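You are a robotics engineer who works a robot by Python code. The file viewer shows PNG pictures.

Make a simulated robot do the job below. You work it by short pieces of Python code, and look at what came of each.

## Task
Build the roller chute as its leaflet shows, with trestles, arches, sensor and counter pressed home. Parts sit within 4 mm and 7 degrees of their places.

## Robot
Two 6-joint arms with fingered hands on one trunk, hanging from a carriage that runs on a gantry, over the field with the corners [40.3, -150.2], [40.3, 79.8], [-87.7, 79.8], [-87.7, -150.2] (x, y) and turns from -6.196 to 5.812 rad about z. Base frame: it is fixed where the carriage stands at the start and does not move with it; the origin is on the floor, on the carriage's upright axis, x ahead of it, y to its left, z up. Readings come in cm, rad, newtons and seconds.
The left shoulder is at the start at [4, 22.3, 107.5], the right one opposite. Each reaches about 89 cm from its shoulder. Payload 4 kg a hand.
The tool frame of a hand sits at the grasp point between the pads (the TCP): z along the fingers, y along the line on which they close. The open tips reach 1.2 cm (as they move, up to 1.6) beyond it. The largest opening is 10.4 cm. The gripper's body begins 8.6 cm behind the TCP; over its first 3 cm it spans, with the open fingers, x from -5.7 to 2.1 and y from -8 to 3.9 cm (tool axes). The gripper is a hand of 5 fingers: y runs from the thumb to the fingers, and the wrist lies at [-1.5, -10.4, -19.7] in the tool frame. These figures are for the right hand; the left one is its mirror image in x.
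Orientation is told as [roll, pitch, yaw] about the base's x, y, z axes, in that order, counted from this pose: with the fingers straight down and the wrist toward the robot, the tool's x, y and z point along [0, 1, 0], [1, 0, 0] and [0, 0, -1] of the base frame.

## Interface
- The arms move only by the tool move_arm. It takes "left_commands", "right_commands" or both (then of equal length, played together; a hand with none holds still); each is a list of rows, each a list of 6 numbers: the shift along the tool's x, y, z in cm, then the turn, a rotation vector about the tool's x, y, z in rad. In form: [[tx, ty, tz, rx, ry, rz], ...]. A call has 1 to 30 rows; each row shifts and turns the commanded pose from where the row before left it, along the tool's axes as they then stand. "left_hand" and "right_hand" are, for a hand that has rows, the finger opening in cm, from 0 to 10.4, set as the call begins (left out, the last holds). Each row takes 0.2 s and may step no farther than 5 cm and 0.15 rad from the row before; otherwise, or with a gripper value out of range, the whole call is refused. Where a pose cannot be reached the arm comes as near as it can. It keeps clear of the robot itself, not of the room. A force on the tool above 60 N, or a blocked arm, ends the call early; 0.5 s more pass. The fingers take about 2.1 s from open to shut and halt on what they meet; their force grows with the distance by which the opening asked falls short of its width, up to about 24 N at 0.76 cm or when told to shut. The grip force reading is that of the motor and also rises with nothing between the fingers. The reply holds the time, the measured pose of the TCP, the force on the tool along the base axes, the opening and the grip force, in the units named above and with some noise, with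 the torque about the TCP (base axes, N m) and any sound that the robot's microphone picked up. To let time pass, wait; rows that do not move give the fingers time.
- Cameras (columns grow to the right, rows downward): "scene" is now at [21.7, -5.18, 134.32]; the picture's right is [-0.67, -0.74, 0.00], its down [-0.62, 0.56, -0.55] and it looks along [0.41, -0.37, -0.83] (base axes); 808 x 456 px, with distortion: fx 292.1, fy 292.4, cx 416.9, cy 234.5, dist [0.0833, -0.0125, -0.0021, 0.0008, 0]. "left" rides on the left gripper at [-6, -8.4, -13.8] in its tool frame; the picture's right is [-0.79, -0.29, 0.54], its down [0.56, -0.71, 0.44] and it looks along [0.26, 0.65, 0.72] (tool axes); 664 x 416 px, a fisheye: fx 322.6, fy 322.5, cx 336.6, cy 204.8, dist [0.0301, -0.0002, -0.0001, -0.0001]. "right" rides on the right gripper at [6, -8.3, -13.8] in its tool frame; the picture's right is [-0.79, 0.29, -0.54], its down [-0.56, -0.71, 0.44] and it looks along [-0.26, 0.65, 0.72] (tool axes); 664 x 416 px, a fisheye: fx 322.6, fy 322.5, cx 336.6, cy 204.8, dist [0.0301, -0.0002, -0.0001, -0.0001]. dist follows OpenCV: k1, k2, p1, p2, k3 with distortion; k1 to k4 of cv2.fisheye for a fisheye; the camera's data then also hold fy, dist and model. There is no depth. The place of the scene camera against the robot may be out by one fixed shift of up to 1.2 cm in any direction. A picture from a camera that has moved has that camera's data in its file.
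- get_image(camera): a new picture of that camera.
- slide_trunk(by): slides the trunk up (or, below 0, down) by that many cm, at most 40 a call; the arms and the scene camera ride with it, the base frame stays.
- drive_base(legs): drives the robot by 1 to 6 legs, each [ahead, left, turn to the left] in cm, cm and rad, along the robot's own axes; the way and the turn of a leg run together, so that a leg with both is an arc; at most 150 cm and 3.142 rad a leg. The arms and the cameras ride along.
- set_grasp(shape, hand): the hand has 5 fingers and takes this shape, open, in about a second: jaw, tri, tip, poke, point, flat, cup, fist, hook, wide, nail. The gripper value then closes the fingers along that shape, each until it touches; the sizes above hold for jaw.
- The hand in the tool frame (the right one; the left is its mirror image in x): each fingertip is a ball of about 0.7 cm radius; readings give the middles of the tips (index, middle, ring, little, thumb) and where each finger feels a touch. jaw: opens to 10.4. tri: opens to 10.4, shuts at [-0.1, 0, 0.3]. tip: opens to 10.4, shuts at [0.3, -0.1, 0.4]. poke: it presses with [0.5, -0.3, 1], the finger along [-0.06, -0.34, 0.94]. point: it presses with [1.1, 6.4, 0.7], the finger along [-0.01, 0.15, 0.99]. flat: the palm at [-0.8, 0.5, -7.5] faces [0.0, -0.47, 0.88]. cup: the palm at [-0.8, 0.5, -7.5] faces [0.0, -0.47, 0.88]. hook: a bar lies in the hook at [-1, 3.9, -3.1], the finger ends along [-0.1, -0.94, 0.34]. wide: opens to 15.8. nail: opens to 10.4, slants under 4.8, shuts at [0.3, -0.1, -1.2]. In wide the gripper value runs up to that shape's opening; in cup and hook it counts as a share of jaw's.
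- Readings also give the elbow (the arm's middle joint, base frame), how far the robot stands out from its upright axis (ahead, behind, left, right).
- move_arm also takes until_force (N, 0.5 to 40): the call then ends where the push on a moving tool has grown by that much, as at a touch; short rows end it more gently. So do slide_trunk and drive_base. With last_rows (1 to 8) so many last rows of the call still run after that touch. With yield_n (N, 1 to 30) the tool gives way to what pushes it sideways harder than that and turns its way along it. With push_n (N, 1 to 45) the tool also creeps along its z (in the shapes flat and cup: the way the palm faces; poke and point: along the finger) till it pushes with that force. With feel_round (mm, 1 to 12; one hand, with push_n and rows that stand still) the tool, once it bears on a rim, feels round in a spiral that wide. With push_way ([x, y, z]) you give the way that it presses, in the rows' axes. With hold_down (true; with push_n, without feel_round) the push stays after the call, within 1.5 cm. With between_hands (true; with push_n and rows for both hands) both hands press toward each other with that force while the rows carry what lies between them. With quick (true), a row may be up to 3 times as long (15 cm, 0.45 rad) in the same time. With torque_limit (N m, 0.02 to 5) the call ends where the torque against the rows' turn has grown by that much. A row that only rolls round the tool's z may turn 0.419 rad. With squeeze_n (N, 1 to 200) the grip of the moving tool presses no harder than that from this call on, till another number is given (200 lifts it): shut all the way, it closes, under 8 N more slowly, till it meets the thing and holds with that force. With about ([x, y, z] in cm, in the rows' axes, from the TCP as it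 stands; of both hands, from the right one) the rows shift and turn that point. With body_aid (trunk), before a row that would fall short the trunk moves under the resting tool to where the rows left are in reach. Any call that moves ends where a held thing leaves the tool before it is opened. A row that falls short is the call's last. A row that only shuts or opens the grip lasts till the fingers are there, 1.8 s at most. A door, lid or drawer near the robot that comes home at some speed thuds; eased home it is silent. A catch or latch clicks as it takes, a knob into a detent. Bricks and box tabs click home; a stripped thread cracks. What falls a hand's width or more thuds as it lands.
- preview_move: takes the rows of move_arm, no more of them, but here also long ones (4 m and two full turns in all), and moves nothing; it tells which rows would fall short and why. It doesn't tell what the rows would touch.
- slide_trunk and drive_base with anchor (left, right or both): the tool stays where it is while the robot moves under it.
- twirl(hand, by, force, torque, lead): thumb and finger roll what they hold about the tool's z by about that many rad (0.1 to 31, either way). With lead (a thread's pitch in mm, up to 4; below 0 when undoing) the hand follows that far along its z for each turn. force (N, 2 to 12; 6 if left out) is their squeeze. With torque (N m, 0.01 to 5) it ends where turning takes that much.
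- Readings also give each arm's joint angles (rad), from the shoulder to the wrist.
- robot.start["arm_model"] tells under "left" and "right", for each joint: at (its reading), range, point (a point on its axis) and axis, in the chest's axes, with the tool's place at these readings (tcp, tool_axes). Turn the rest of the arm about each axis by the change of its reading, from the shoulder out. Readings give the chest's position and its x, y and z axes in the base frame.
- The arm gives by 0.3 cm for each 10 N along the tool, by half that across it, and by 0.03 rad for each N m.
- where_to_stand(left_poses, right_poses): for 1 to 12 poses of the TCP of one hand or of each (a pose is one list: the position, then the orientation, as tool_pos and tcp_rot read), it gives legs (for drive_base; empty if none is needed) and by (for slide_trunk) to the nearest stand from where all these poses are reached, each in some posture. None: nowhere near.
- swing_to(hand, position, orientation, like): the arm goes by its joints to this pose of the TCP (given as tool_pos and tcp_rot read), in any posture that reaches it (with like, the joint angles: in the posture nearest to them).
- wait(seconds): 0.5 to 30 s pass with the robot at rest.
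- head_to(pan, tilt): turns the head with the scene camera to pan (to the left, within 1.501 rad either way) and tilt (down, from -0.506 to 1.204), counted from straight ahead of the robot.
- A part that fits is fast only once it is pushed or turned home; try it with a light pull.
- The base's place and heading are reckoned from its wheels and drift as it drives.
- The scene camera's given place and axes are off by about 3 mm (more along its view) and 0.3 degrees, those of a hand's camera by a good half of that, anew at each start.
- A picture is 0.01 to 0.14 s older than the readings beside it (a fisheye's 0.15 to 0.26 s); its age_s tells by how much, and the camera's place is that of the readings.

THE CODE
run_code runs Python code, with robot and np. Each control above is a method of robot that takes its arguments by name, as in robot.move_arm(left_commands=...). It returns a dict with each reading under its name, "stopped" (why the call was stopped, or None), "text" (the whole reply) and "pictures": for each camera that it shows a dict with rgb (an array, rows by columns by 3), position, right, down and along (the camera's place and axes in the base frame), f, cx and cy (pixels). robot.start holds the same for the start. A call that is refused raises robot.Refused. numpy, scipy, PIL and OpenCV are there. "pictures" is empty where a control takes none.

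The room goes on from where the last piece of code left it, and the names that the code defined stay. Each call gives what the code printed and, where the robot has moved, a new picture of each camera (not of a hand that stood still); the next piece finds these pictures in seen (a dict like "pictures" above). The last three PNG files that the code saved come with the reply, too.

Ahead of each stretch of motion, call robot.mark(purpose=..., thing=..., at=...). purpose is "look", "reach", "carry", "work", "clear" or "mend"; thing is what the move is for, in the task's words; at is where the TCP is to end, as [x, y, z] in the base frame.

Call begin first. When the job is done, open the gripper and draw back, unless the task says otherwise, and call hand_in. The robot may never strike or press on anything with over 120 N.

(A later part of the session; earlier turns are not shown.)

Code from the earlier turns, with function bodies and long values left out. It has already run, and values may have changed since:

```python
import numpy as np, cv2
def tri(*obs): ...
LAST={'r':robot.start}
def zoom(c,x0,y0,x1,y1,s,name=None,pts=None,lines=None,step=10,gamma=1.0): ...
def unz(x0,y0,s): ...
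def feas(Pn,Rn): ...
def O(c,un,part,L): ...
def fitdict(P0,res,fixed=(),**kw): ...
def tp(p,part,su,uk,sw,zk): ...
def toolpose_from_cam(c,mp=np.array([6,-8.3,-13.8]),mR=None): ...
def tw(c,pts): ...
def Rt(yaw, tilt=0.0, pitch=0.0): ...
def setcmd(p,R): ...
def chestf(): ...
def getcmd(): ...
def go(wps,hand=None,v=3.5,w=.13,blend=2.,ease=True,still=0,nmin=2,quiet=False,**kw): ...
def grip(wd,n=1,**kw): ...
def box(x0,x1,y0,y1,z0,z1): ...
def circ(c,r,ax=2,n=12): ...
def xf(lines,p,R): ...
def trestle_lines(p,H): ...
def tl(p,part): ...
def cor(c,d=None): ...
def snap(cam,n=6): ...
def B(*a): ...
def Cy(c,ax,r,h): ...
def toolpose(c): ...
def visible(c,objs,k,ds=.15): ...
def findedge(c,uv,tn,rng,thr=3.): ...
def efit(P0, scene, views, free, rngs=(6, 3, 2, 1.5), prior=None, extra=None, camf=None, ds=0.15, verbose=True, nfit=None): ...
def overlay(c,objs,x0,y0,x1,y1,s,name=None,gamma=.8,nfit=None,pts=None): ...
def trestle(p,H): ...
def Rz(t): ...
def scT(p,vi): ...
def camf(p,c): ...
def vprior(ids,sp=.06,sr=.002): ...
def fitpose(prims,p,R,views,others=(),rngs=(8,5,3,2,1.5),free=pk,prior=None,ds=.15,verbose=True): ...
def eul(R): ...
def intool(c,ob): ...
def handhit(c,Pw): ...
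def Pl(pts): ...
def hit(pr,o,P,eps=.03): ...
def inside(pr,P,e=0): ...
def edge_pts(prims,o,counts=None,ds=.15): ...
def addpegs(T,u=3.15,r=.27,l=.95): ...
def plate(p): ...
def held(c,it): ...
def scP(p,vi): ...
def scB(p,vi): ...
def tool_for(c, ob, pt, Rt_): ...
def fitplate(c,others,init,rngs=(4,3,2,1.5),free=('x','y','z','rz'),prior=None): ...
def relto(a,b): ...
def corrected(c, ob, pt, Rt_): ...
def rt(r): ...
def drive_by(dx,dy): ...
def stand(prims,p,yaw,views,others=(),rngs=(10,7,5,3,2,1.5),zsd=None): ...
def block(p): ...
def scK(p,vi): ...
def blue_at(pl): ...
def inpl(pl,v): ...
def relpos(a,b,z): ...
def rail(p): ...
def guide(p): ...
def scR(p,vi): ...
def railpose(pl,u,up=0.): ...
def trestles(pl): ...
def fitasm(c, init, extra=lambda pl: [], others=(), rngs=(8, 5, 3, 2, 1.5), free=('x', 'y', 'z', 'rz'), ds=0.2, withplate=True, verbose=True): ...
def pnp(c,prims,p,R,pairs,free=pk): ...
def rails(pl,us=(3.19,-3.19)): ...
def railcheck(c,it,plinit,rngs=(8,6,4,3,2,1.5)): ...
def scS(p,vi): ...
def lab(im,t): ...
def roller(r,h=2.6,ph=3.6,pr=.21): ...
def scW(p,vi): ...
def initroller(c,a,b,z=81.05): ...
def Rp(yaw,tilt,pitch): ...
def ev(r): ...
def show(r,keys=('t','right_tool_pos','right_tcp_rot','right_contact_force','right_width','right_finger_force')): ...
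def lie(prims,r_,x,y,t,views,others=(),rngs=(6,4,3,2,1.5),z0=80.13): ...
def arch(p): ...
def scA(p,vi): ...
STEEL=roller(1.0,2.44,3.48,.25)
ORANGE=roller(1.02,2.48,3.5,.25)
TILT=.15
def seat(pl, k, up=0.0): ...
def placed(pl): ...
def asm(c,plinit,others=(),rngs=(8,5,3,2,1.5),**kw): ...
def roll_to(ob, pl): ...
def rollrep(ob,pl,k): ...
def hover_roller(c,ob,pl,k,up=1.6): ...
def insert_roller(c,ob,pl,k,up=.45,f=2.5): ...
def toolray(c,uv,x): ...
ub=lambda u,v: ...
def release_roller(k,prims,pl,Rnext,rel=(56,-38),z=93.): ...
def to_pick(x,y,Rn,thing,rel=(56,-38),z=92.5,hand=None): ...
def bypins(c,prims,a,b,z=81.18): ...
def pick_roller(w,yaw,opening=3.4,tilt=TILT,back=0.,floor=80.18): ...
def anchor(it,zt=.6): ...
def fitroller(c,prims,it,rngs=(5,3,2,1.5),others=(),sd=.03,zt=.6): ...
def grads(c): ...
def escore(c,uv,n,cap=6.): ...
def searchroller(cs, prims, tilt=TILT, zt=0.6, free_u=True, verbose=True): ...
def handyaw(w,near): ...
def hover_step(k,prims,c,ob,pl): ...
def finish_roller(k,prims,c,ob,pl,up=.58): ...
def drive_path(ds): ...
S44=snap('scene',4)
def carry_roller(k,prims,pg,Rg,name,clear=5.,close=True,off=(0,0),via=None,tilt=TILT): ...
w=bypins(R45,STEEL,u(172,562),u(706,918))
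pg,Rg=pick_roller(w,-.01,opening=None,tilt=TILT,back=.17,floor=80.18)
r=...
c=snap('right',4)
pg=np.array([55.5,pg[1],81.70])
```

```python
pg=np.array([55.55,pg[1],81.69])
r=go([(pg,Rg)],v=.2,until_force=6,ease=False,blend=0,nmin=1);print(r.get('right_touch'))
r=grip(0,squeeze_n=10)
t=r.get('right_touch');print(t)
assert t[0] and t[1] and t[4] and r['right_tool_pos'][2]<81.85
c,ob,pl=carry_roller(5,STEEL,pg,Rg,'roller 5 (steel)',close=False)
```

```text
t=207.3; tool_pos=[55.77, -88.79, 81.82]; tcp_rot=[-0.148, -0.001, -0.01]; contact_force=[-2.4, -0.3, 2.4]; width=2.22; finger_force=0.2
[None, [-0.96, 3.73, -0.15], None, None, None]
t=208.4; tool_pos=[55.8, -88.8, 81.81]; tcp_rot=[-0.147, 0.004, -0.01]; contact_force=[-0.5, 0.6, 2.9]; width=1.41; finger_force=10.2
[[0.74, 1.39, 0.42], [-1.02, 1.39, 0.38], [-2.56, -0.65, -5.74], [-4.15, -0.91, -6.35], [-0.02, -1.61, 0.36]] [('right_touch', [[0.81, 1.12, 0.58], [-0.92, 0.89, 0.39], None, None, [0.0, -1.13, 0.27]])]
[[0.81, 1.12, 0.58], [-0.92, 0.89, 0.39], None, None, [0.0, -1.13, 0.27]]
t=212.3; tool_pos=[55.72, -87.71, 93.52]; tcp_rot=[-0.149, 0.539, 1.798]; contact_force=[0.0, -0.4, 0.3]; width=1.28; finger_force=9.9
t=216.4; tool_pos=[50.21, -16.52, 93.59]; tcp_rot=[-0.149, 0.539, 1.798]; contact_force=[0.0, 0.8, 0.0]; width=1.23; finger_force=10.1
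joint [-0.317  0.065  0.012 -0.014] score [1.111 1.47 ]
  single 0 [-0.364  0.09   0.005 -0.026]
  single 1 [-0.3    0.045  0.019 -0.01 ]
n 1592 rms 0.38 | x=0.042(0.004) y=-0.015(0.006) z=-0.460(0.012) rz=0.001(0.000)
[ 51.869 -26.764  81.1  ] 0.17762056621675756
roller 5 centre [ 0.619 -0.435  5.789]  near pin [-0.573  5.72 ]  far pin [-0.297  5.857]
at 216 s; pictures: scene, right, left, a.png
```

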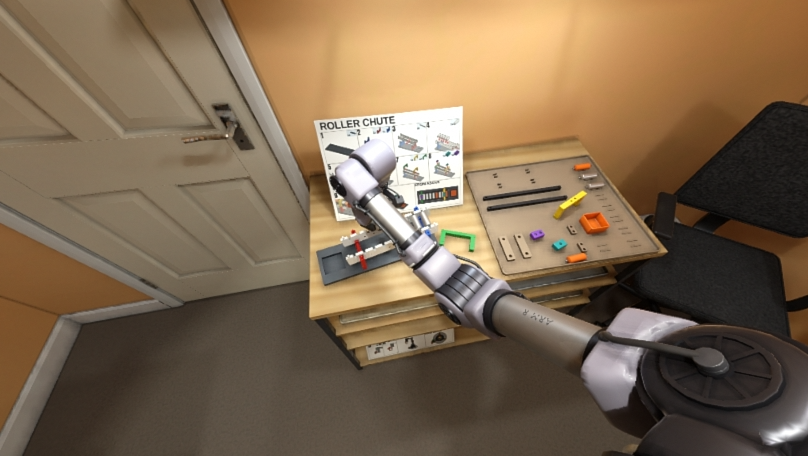

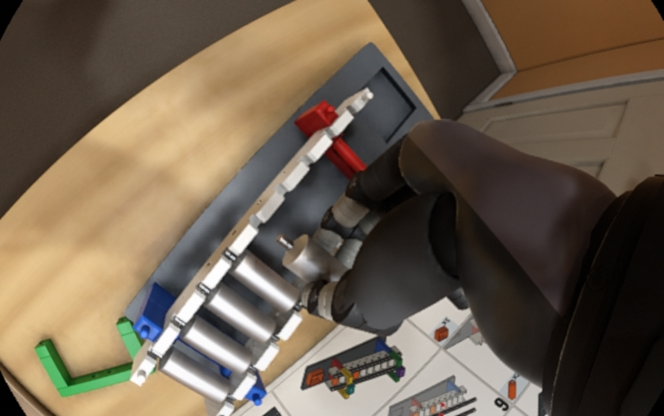

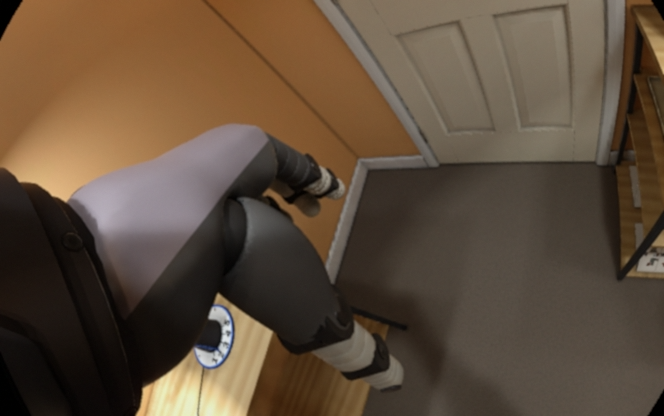

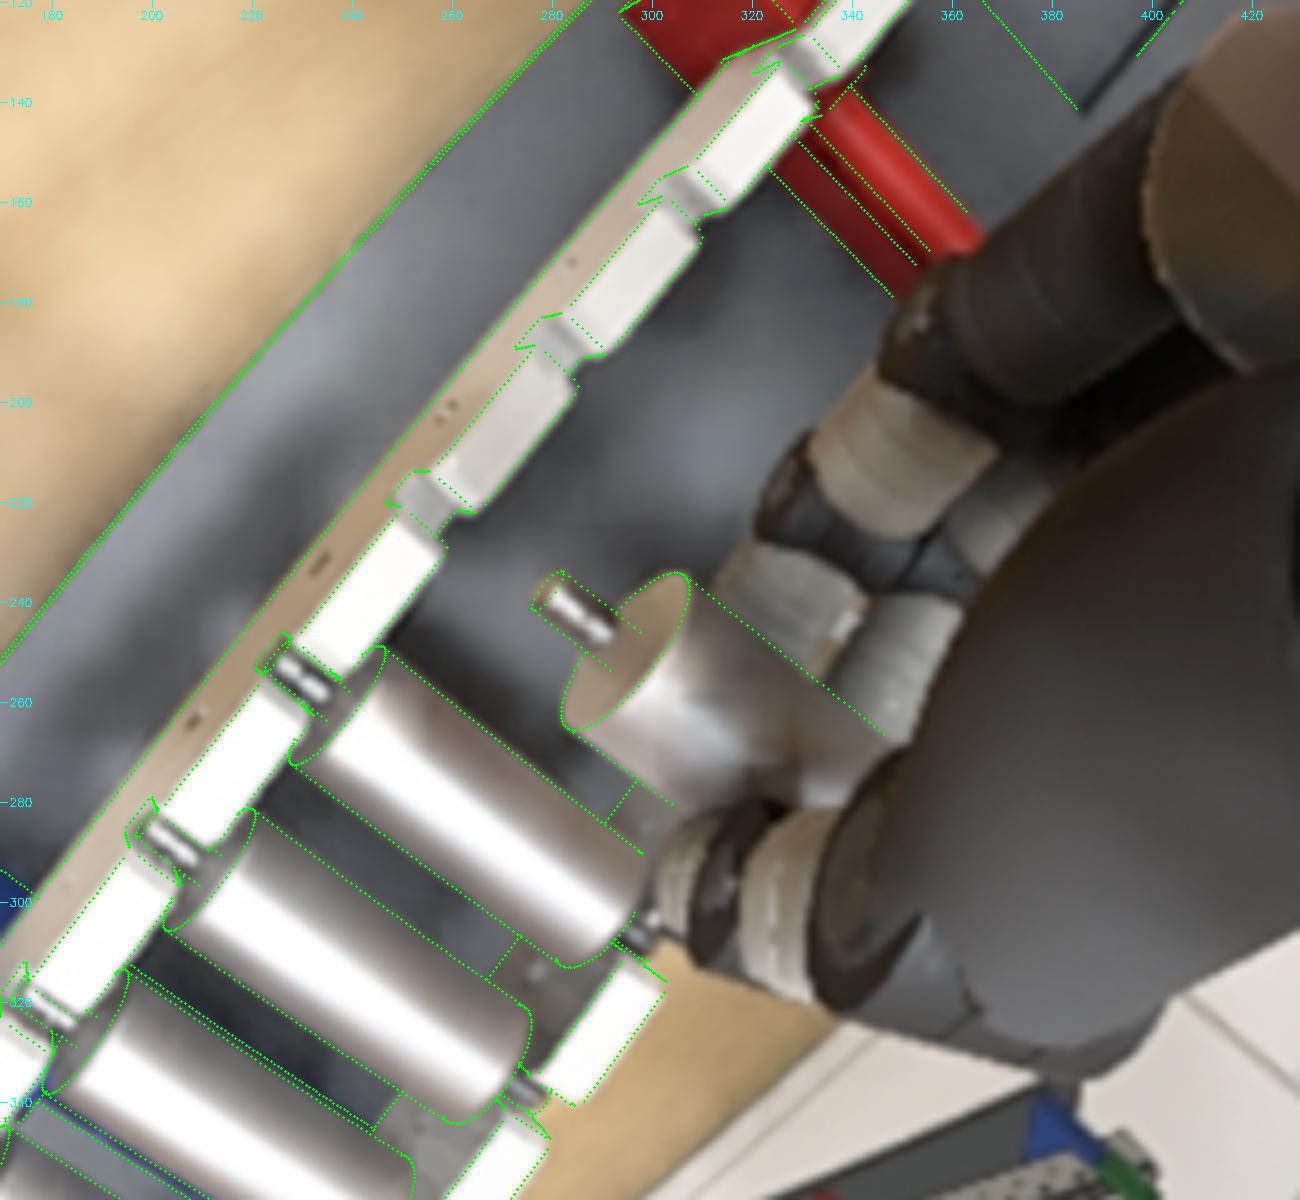

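```python
c,ob,pl=hover_step(5,STEEL,c,ob,pl)
```

```text
t=217.4; tool_pos=[49.6, -16.57, 89.5]; tcp_rot=[-0.127, 0.539, 1.76]; contact_force=[0.0, -0.1, -0.3]; width=1.23; finger_force=10.6
joint [-0.302  0.05   0.019 -0.009] score [1.48  1.545]
  single 0 [-0.3    0.044  0.018 -0.009]
  single 1 [-0.304  0.05   0.02  -0.007]
n 1416 rms 0.40 | x=0.034(0.004) y=-0.151(0.006) z=-0.231(0.011) rz=-0.001(0.000)
[ 51.894 -26.916  80.868] 0.17670831114939636
roller 5 centre [0.025 0.094 1.998]  near pin [0.123 2.013]  far pin [0.064 1.982]
at 217 s; pictures: scene, right, a.png
```

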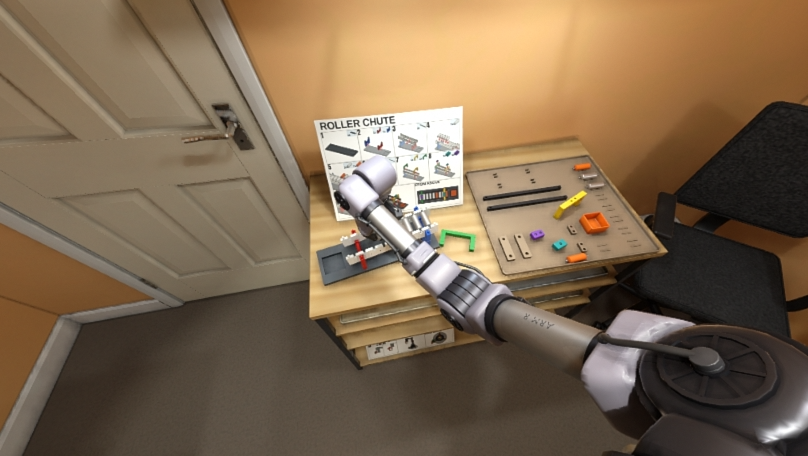

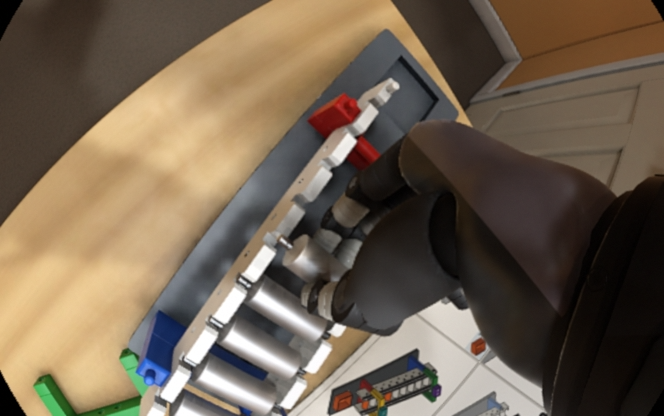

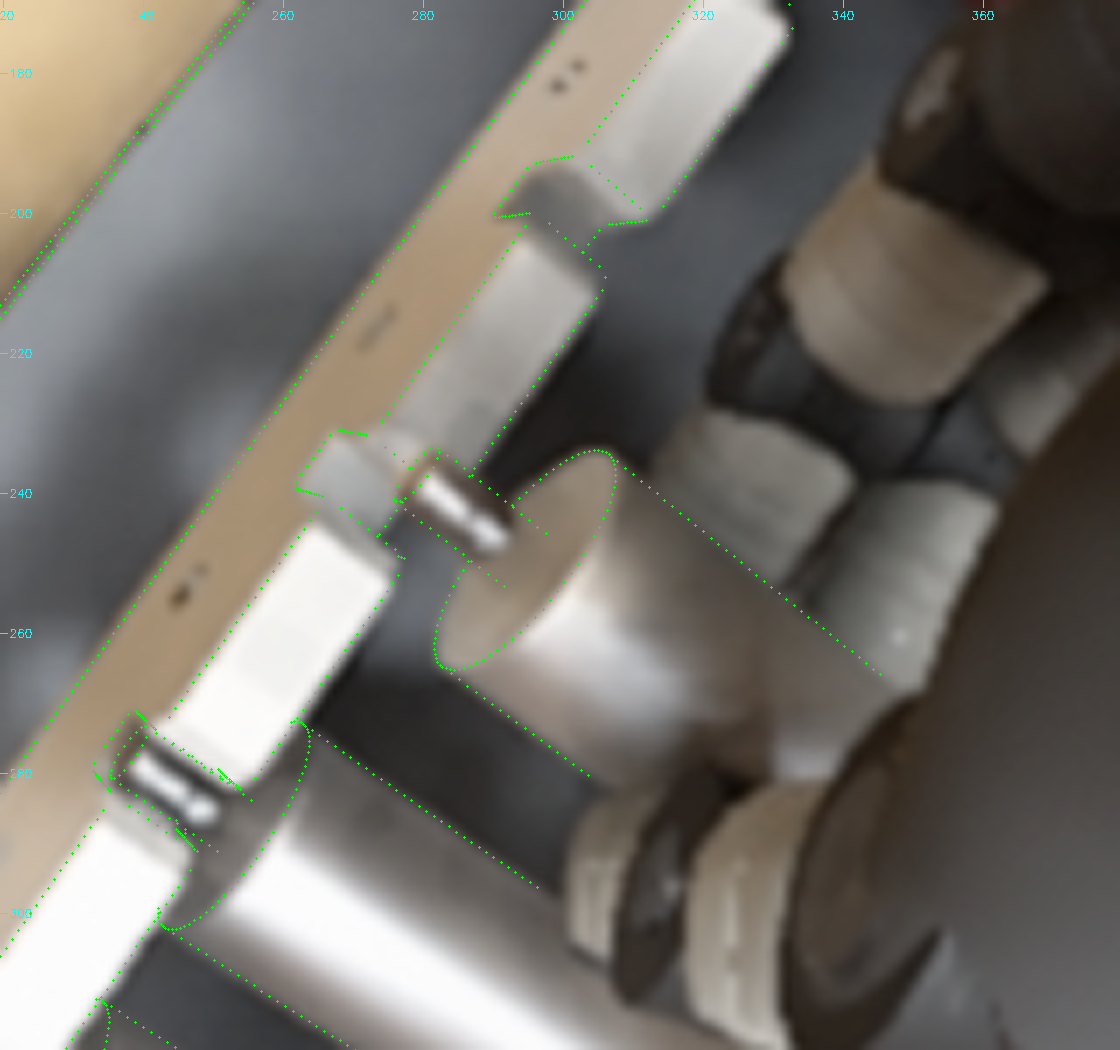

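```python
c,ob,pl,ok=finish_roller(5,STEEL,c,ob,pl);print(ok)
if ok: c,pl=release_roller(5,STEEL,pl,None);PLW=pl
```

```text
t=219.1; tool_pos=[49.65, -16.73, 88.31]; tcp_rot=[-0.138, 0.545, 1.764]; contact_force=[0.4, -0.1, 0.2]; width=1.22; finger_force=10.3
   >> ["stopped in row 5 (right hand): the force on the tool changed by as much as was asked; the commanded pose now lies on the row's line, as far along as the tool got"]
roller 5 centre [-0.001  0.013  0.662]  near pin [0.019 0.641]  far pin [0.008 0.684]
True
t=220.6; tool_pos=[49.58, -16.94, 88.29]; tcp_rot=[-0.137, 0.542, 1.767]; contact_force=[-0.4, -0.1, 0.5]; width=3.09; finger_force=0.0
[[0.73, 1.98, 0.4], [-1.12, 2.02, 0.49], [-2.58, -0.7, -5.6], [-4.19, -0.85, -6.13], [0.0, -2.59, 0.3]] [('right_touch', [None, None, None, None, [0.43, -2.86, 1.17]])]
t=222.3; tool_pos=[48.79, -15.79, 92.86]; tcp_rot=[-0.137, 0.542, 1.766]; contact_force=[0.1, -0.2, 0.7]; width=2.68; finger_force=0.0
n 1523 rms 0.40 | x=-0.008(0.004) y=0.111(0.006) z=-0.010(0.013) rz=0.002(0.000)
n 262 rms 0.34 | x=-0.001(0.012) y=0.021(0.008) rz=0.000(0.004)
roller 5 centre [0.002 0.021 0.002]  near pin [0.02  0.002]  far pin [0.022 0.002]
at 222 s; pictures: scene, right, b.png, a.png
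```

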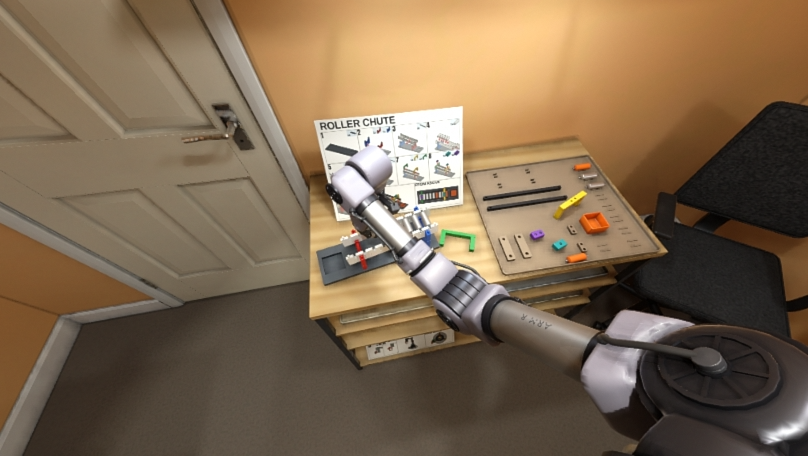

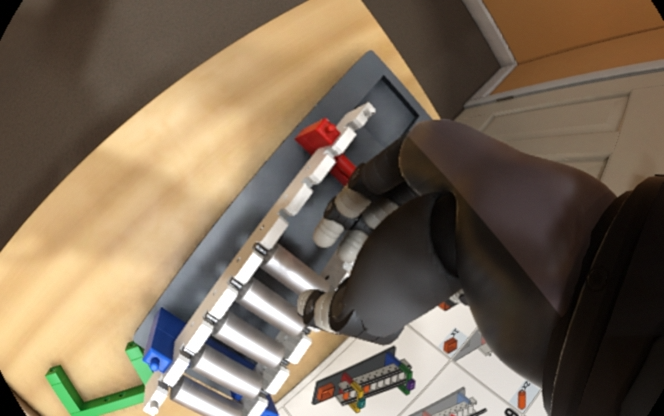

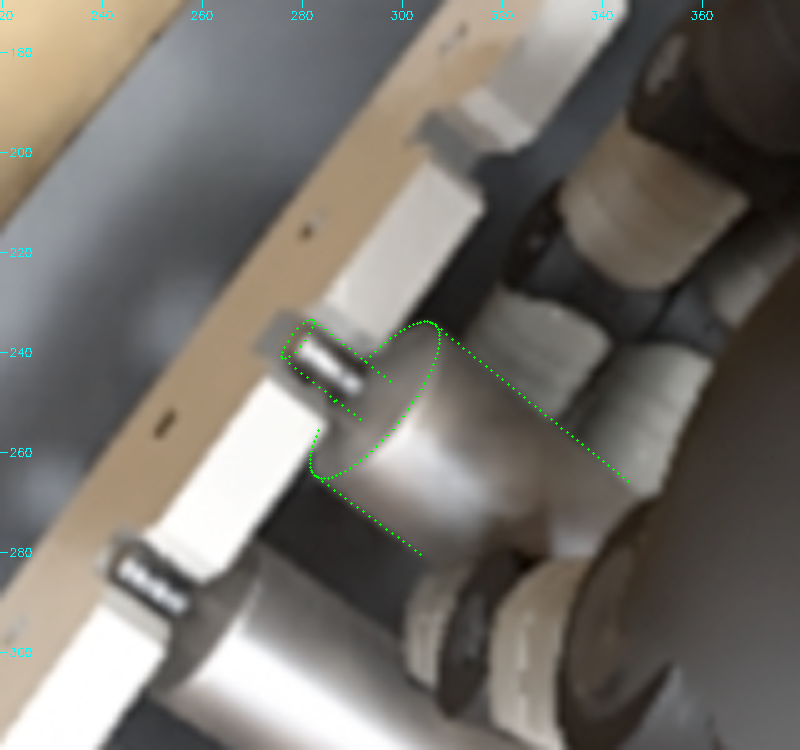

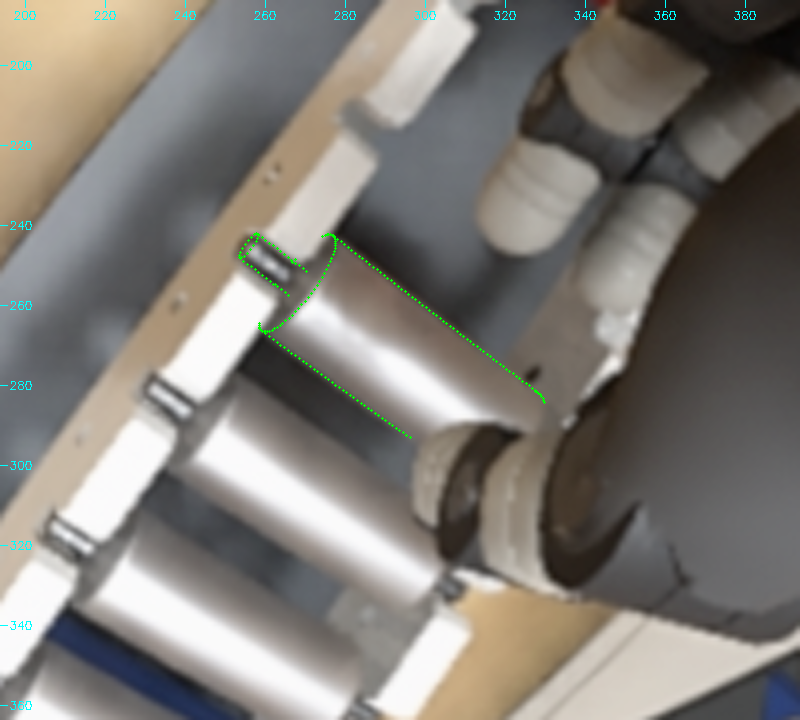

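```python
print(tri((cor(S44),(228.5,216)),(cor(snap('scene',1)),(462.5,107))),tri((cor(S44),(271,323.5)),(cor(snap('scene',1)),(463.5,205))))
R46=to_pick(69.5,-89.3,Rp(-.015,TILT,0),'roller 6 (orange)',hand=3.2)
zoom(R46,190,220,330,360,8,'a.png');print(ORANGE)
```

```text
(array([ 76.876, -43.69 , 105.952]), array([0.2, 0.1])) (array([ 61.777, -43.359,  80.218]), array([0.6, 0.5]))
t=225.6; tool_pos=[49.27, -17.14, 92.77]; tcp_rot=[-0.145, -0.001, -0.007]; contact_force=[0.7, 0.1, -0.3]; width=3.18; finger_force=0.0
t=229.7; tool_pos=[69.89, -88.42, 92.76]; tcp_rot=[-0.145, -0.001, -0.005]; contact_force=[0.5, 0.3, 0.0]; width=3.18; finger_force=0.0
[('cyl', array([0., 0., 0.]), 0, 1.02, 2.48), ('cyl', array([0., 0., 0.]), 0, 0.25, 3.5)]
at 230 s; pictures: scene, right, left, a.png
```

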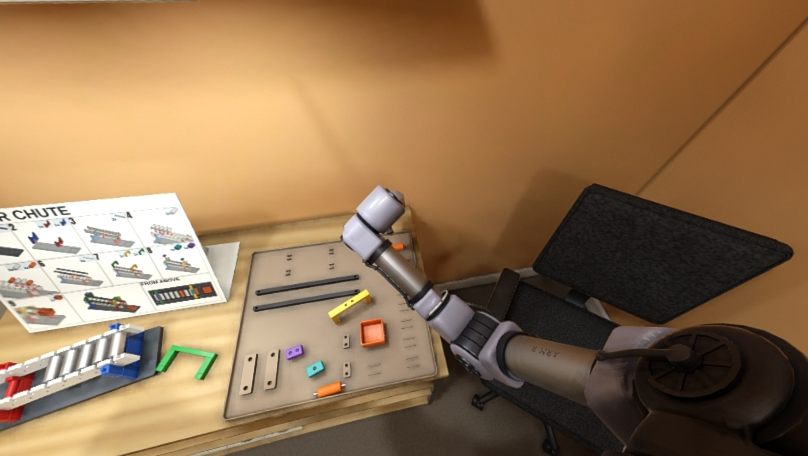

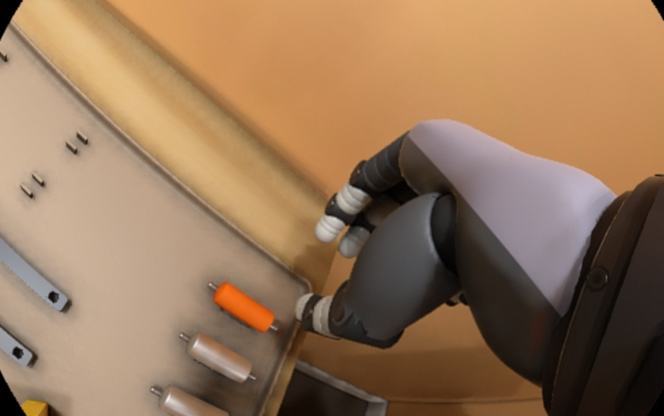

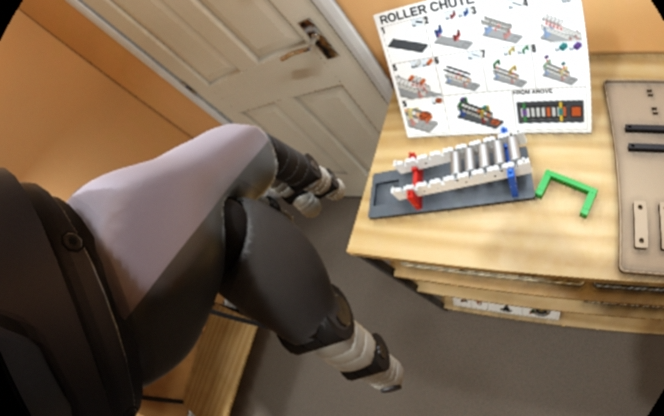

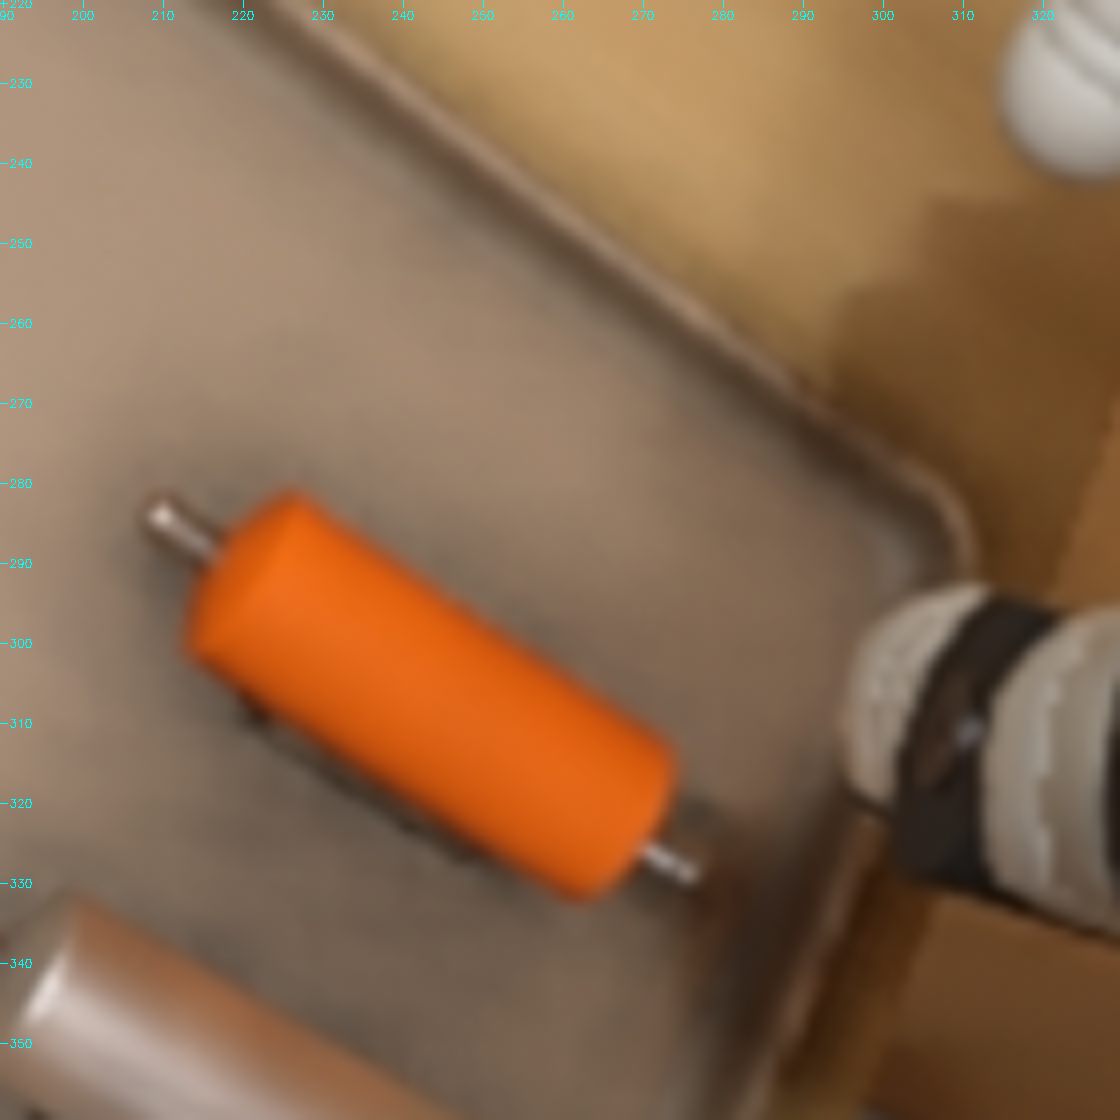

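```python
u=unz(190,220,8)
w=bypins(R46,ORANGE,u(150,508),u(700,874));w=lie(ORANGE,1.0,w[1][0],w[1][1],eul(w[2])[2],[R46],z0=80.18,rngs=(3,2,1.5));print(w[1],handyaw(w,0))
overlay(R46,[w],190,260,300,350,6,'b.png')
pg,Rg=pick_roller(w,-.012,opening=2.85,tilt=TILT,back=0,floor=80.18);print(pg,LAST['r'].get('right_touch'))
```

```text
pins [ 69.549 -85.627  81.18 ] [ 69.384 -92.646  81.18 ] len 7.02
n 293 rms 0.57 | x=0.086(0.011) y=0.057(0.021) rz=0.005(0.006)
[ 69.553 -89.08   81.18 ] -0.01896549513403878
t=232.0; tool_pos=[69.57, -89.11, 81.71]; tcp_rot=[-0.146, 0.002, -0.016]; contact_force=[-0.4, 0.4, 0.5]; width=2.94; finger_force=0.0
[ 69.584 -88.97   81.705] None
at 232 s; pictures: scene, right, b.png
```

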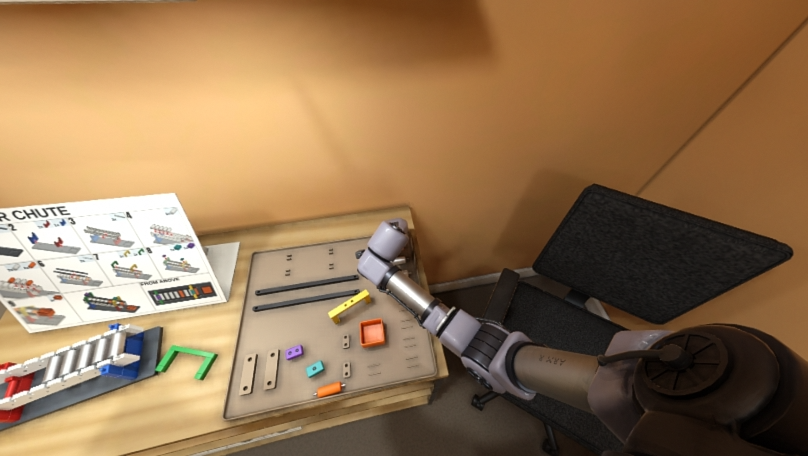

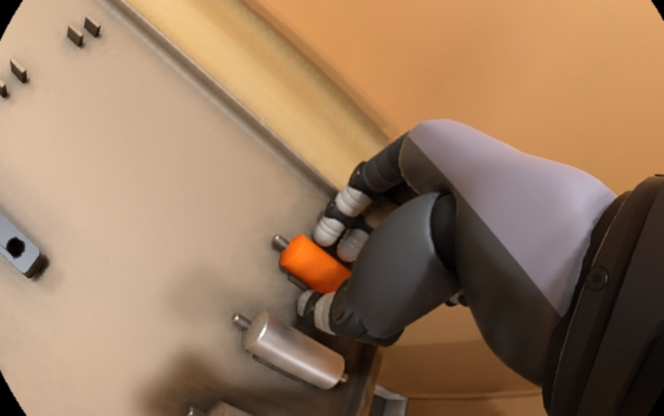

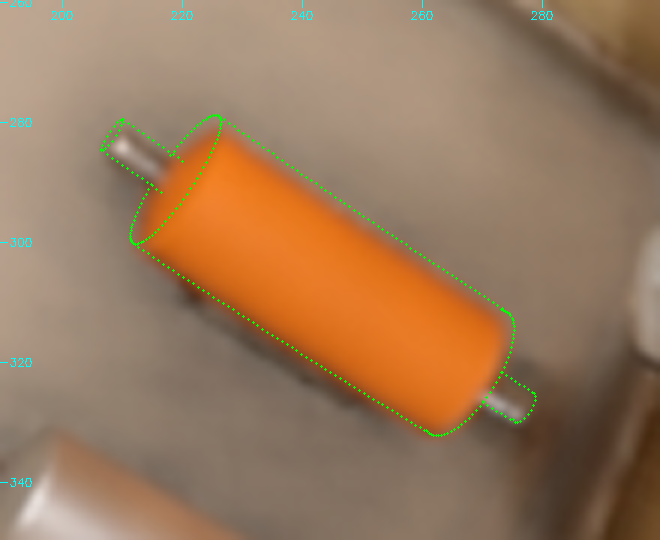

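```python
ORANGE=roller(.99,2.44,3.48,.25)
r=grip(0,squeeze_n=10);t=r.get('right_touch');assert t[0] and t[1] and t[4]
c,ob,pl=carry_roller(6,ORANGE,pg,Rg,'roller 6 (orange)',close=False)
```

```text
t=233.5; tool_pos=[69.57, -89.09, 81.67]; tcp_rot=[-0.147, 0.001, -0.012]; contact_force=[-0.6, 0.2, 1.9]; width=1.72; finger_force=9.7
[[0.67, 1.4, 0.37], [-1.04, 1.37, 0.32], [-2.64, -0.71, -5.99], [-4.23, -1.03, -6.65], [-0.01, -1.6, 0.29]] [('right_touch', [[0.86, 1.0, 0.56], [-0.9, 0.87, 0.23], None, None, [0.04, -1.13, 0.28]])]
t=237.2; tool_pos=[70.62, -87.83, 93.42]; tcp_rot=[-0.15, 0.539, 1.798]; contact_force=[-0.7, 0.0, -0.2]; width=1.69; finger_force=10.2
t=241.2; tool_pos=[49.4, -14.41, 93.45]; tcp_rot=[-0.152, 0.538, 1.793]; contact_force=[0.1, -0.5, 0.5]; width=1.48; finger_force=9.5
joint [-0.17   0.056  0.013 -0.017] score [1.475 1.445]
  single 0 [-0.174  0.088  0.014 -0.02 ]
  single 1 [-0.162  0.024  0.014 -0.032]
n 1523 rms 0.39 | x=-0.043(0.004) y=0.298(0.006) z=-0.009(0.013) rz=0.000(0.000)
[ 51.841 -26.391  81.155] 0.17869103025930752
roller 6 centre [ 0.222 -1.267  5.939]  near pin [-1.395  5.857]  far pin [-1.139  6.022]
at 241 s; pictures: scene, right, left, a.png
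```

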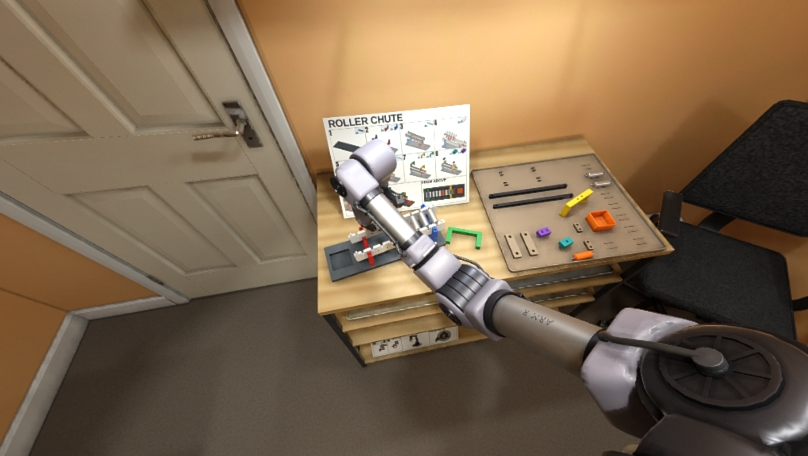

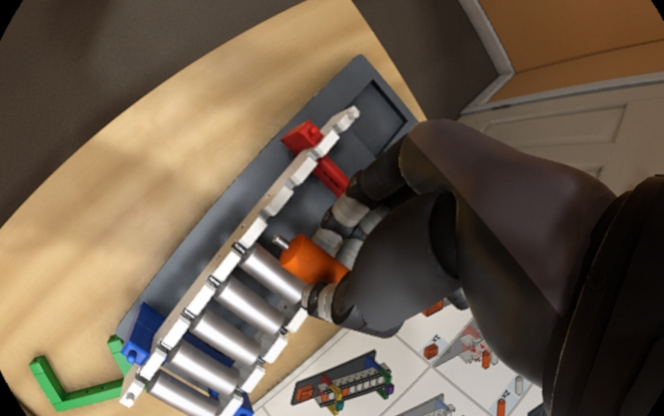

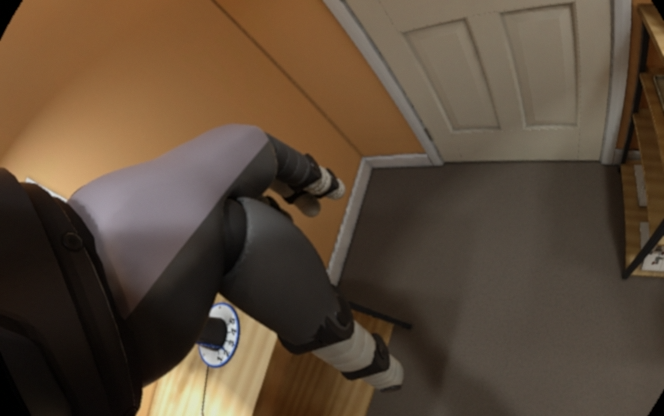

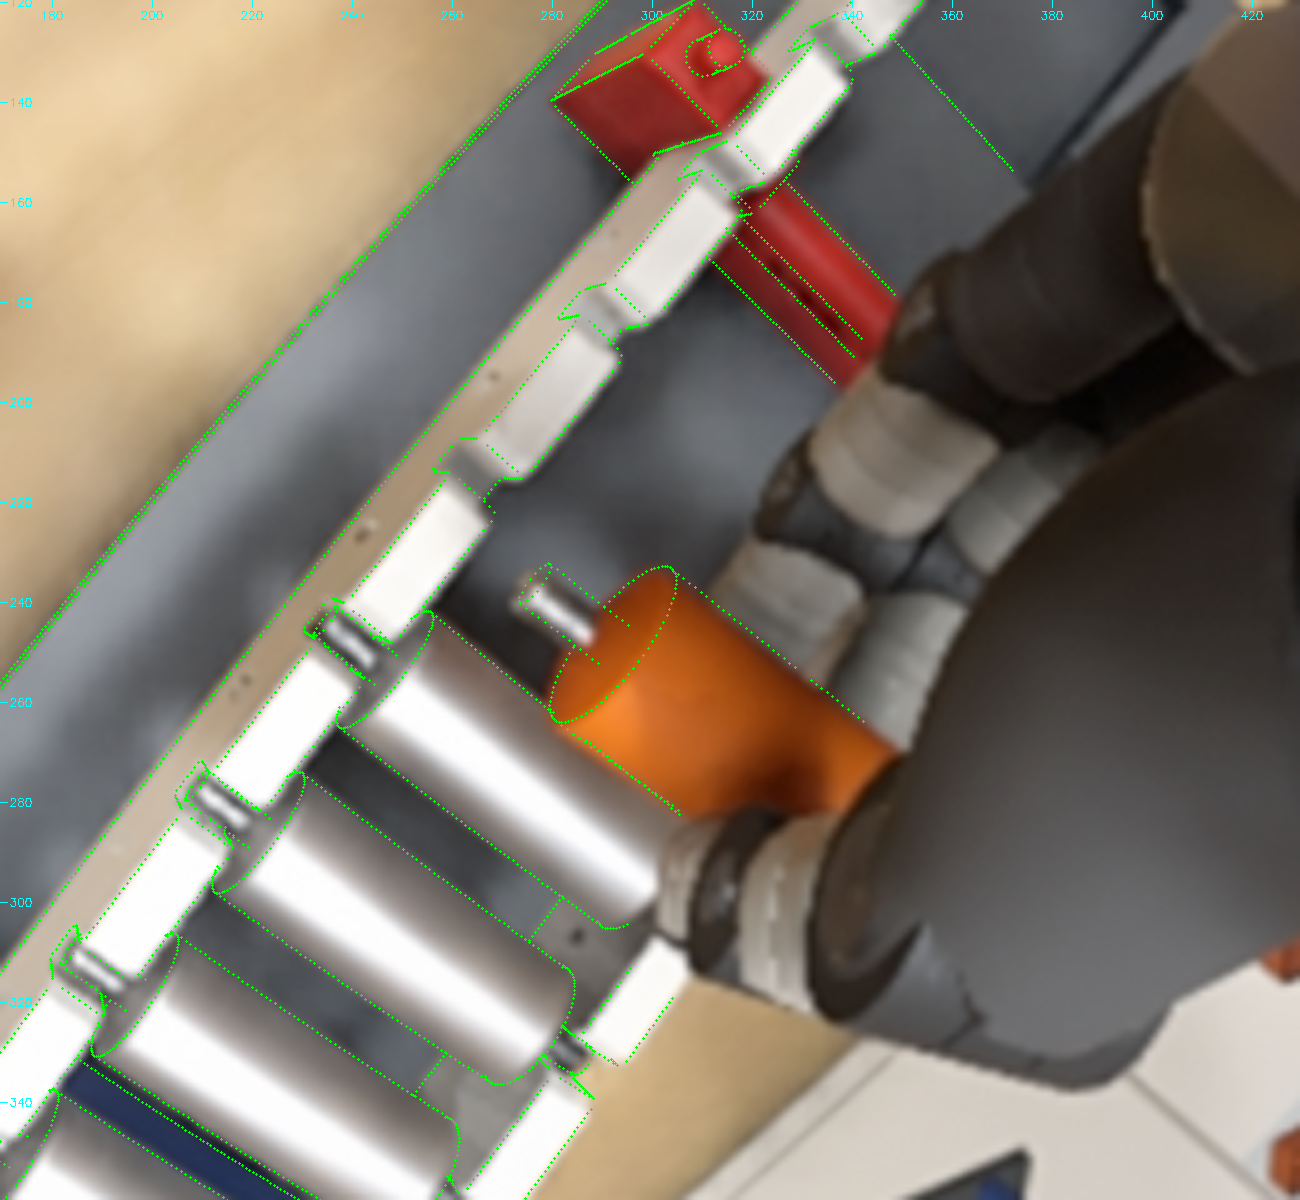

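```python
c,ob,pl=hover_step(6,ORANGE,c,ob,pl)
```

```text
t=242.7; tool_pos=[49.22, -13.72, 89.14]; tcp_rot=[-0.123, 0.539, 1.766]; contact_force=[-0.5, 0.6, -0.2]; width=1.48; finger_force=10.0
joint [-0.143  0.019  0.008 -0.021] score [1.528 1.568]
  single 0 [-0.167  0.013  0.018 -0.035]
  single 1 [-0.131  0.022 -0.001 -0.021]
n 1268 rms 0.39 | x=0.067(0.003) y=-0.474(0.006) z=-0.060(0.012) rz=0.000(0.000)
[ 51.909 -26.865  81.094] 0.17882301632692804
roller 6 centre [-0.13   0.172  1.758]  near pin [0.15  1.759]  far pin [0.195 1.757]
at 243 s; pictures: scene, right, a.png
```

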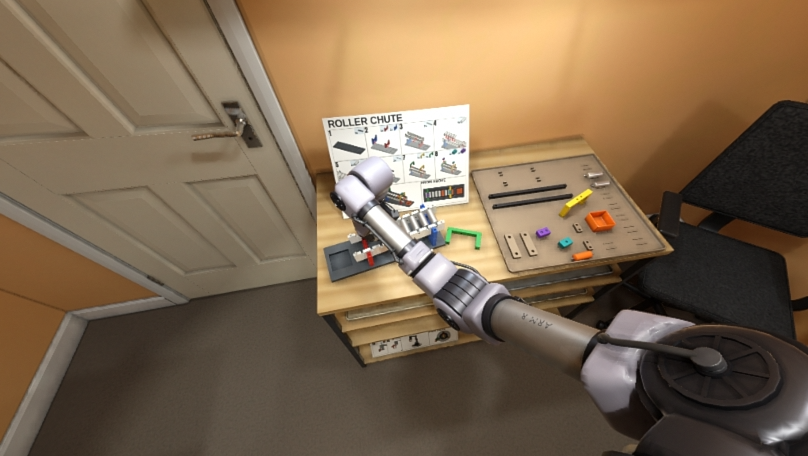

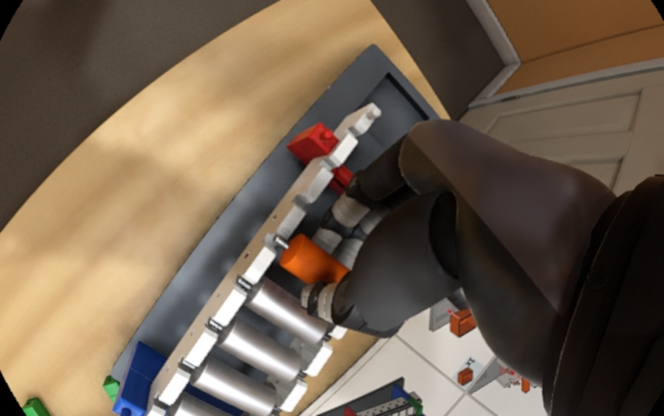

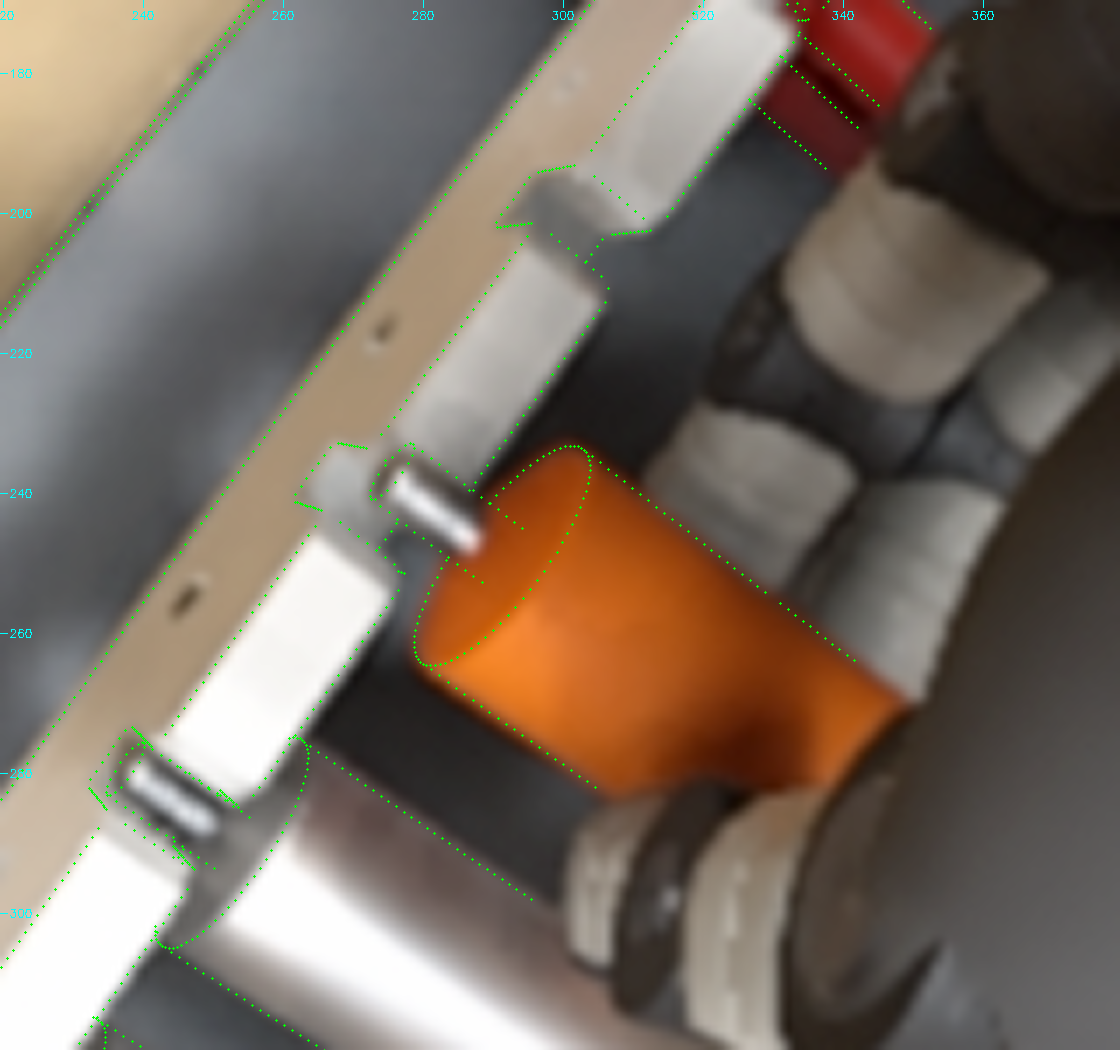

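```python
c,ob,pl,ok=finish_roller(6,ORANGE,c,ob,pl);print(ok)
if ok: c,pl=release_roller(6,ORANGE,pl,None);PLW=pl
```

```text
t=244.0; tool_pos=[49.45, -14.05, 87.99]; tcp_rot=[-0.122, 0.538, 1.757]; contact_force=[-0.4, 0.7, 1.5]; width=1.48; finger_force=10.7
roller 6 centre [0.087 0.018 0.684]  near pin [0.025 0.686]  far pin [0.011 0.681]
True
t=245.4; tool_pos=[49.44, -14.06, 88.0]; tcp_rot=[-0.122, 0.539, 1.757]; contact_force=[-0.3, -0.4, 0.7]; width=2.75; finger_force=0.2
[[0.66, 1.91, 0.44], [-1.0, 1.9, 0.4], [-2.72, -0.39, -6.54], [-4.37, -0.69, -7.08], [0.01, -2.49, 0.25]] [('right_touch', [None, None, None, None, [0.31, -2.93, 1.21]])]
t=246.6; tool_pos=[48.88, -12.76, 92.41]; tcp_rot=[-0.122, 0.538, 1.757]; contact_force=[-0.1, -0.3, 0.3]; width=2.7; finger_force=0.1
n 1376 rms 0.39 | x=0.056(0.004) y=0.075(0.007) z=0.462(0.015) rz=0.000(0.000)
n 298 rms 0.34 | x=0.113(0.010) y=0.027(0.006) rz=-0.005(0.003)
roller 6 centre [0.116 0.007 0.001]  near pin [0.022 0.002]  far pin [-0.008 -0.001]
at 247 s; pictures: scene, right, b.png, a.png
```

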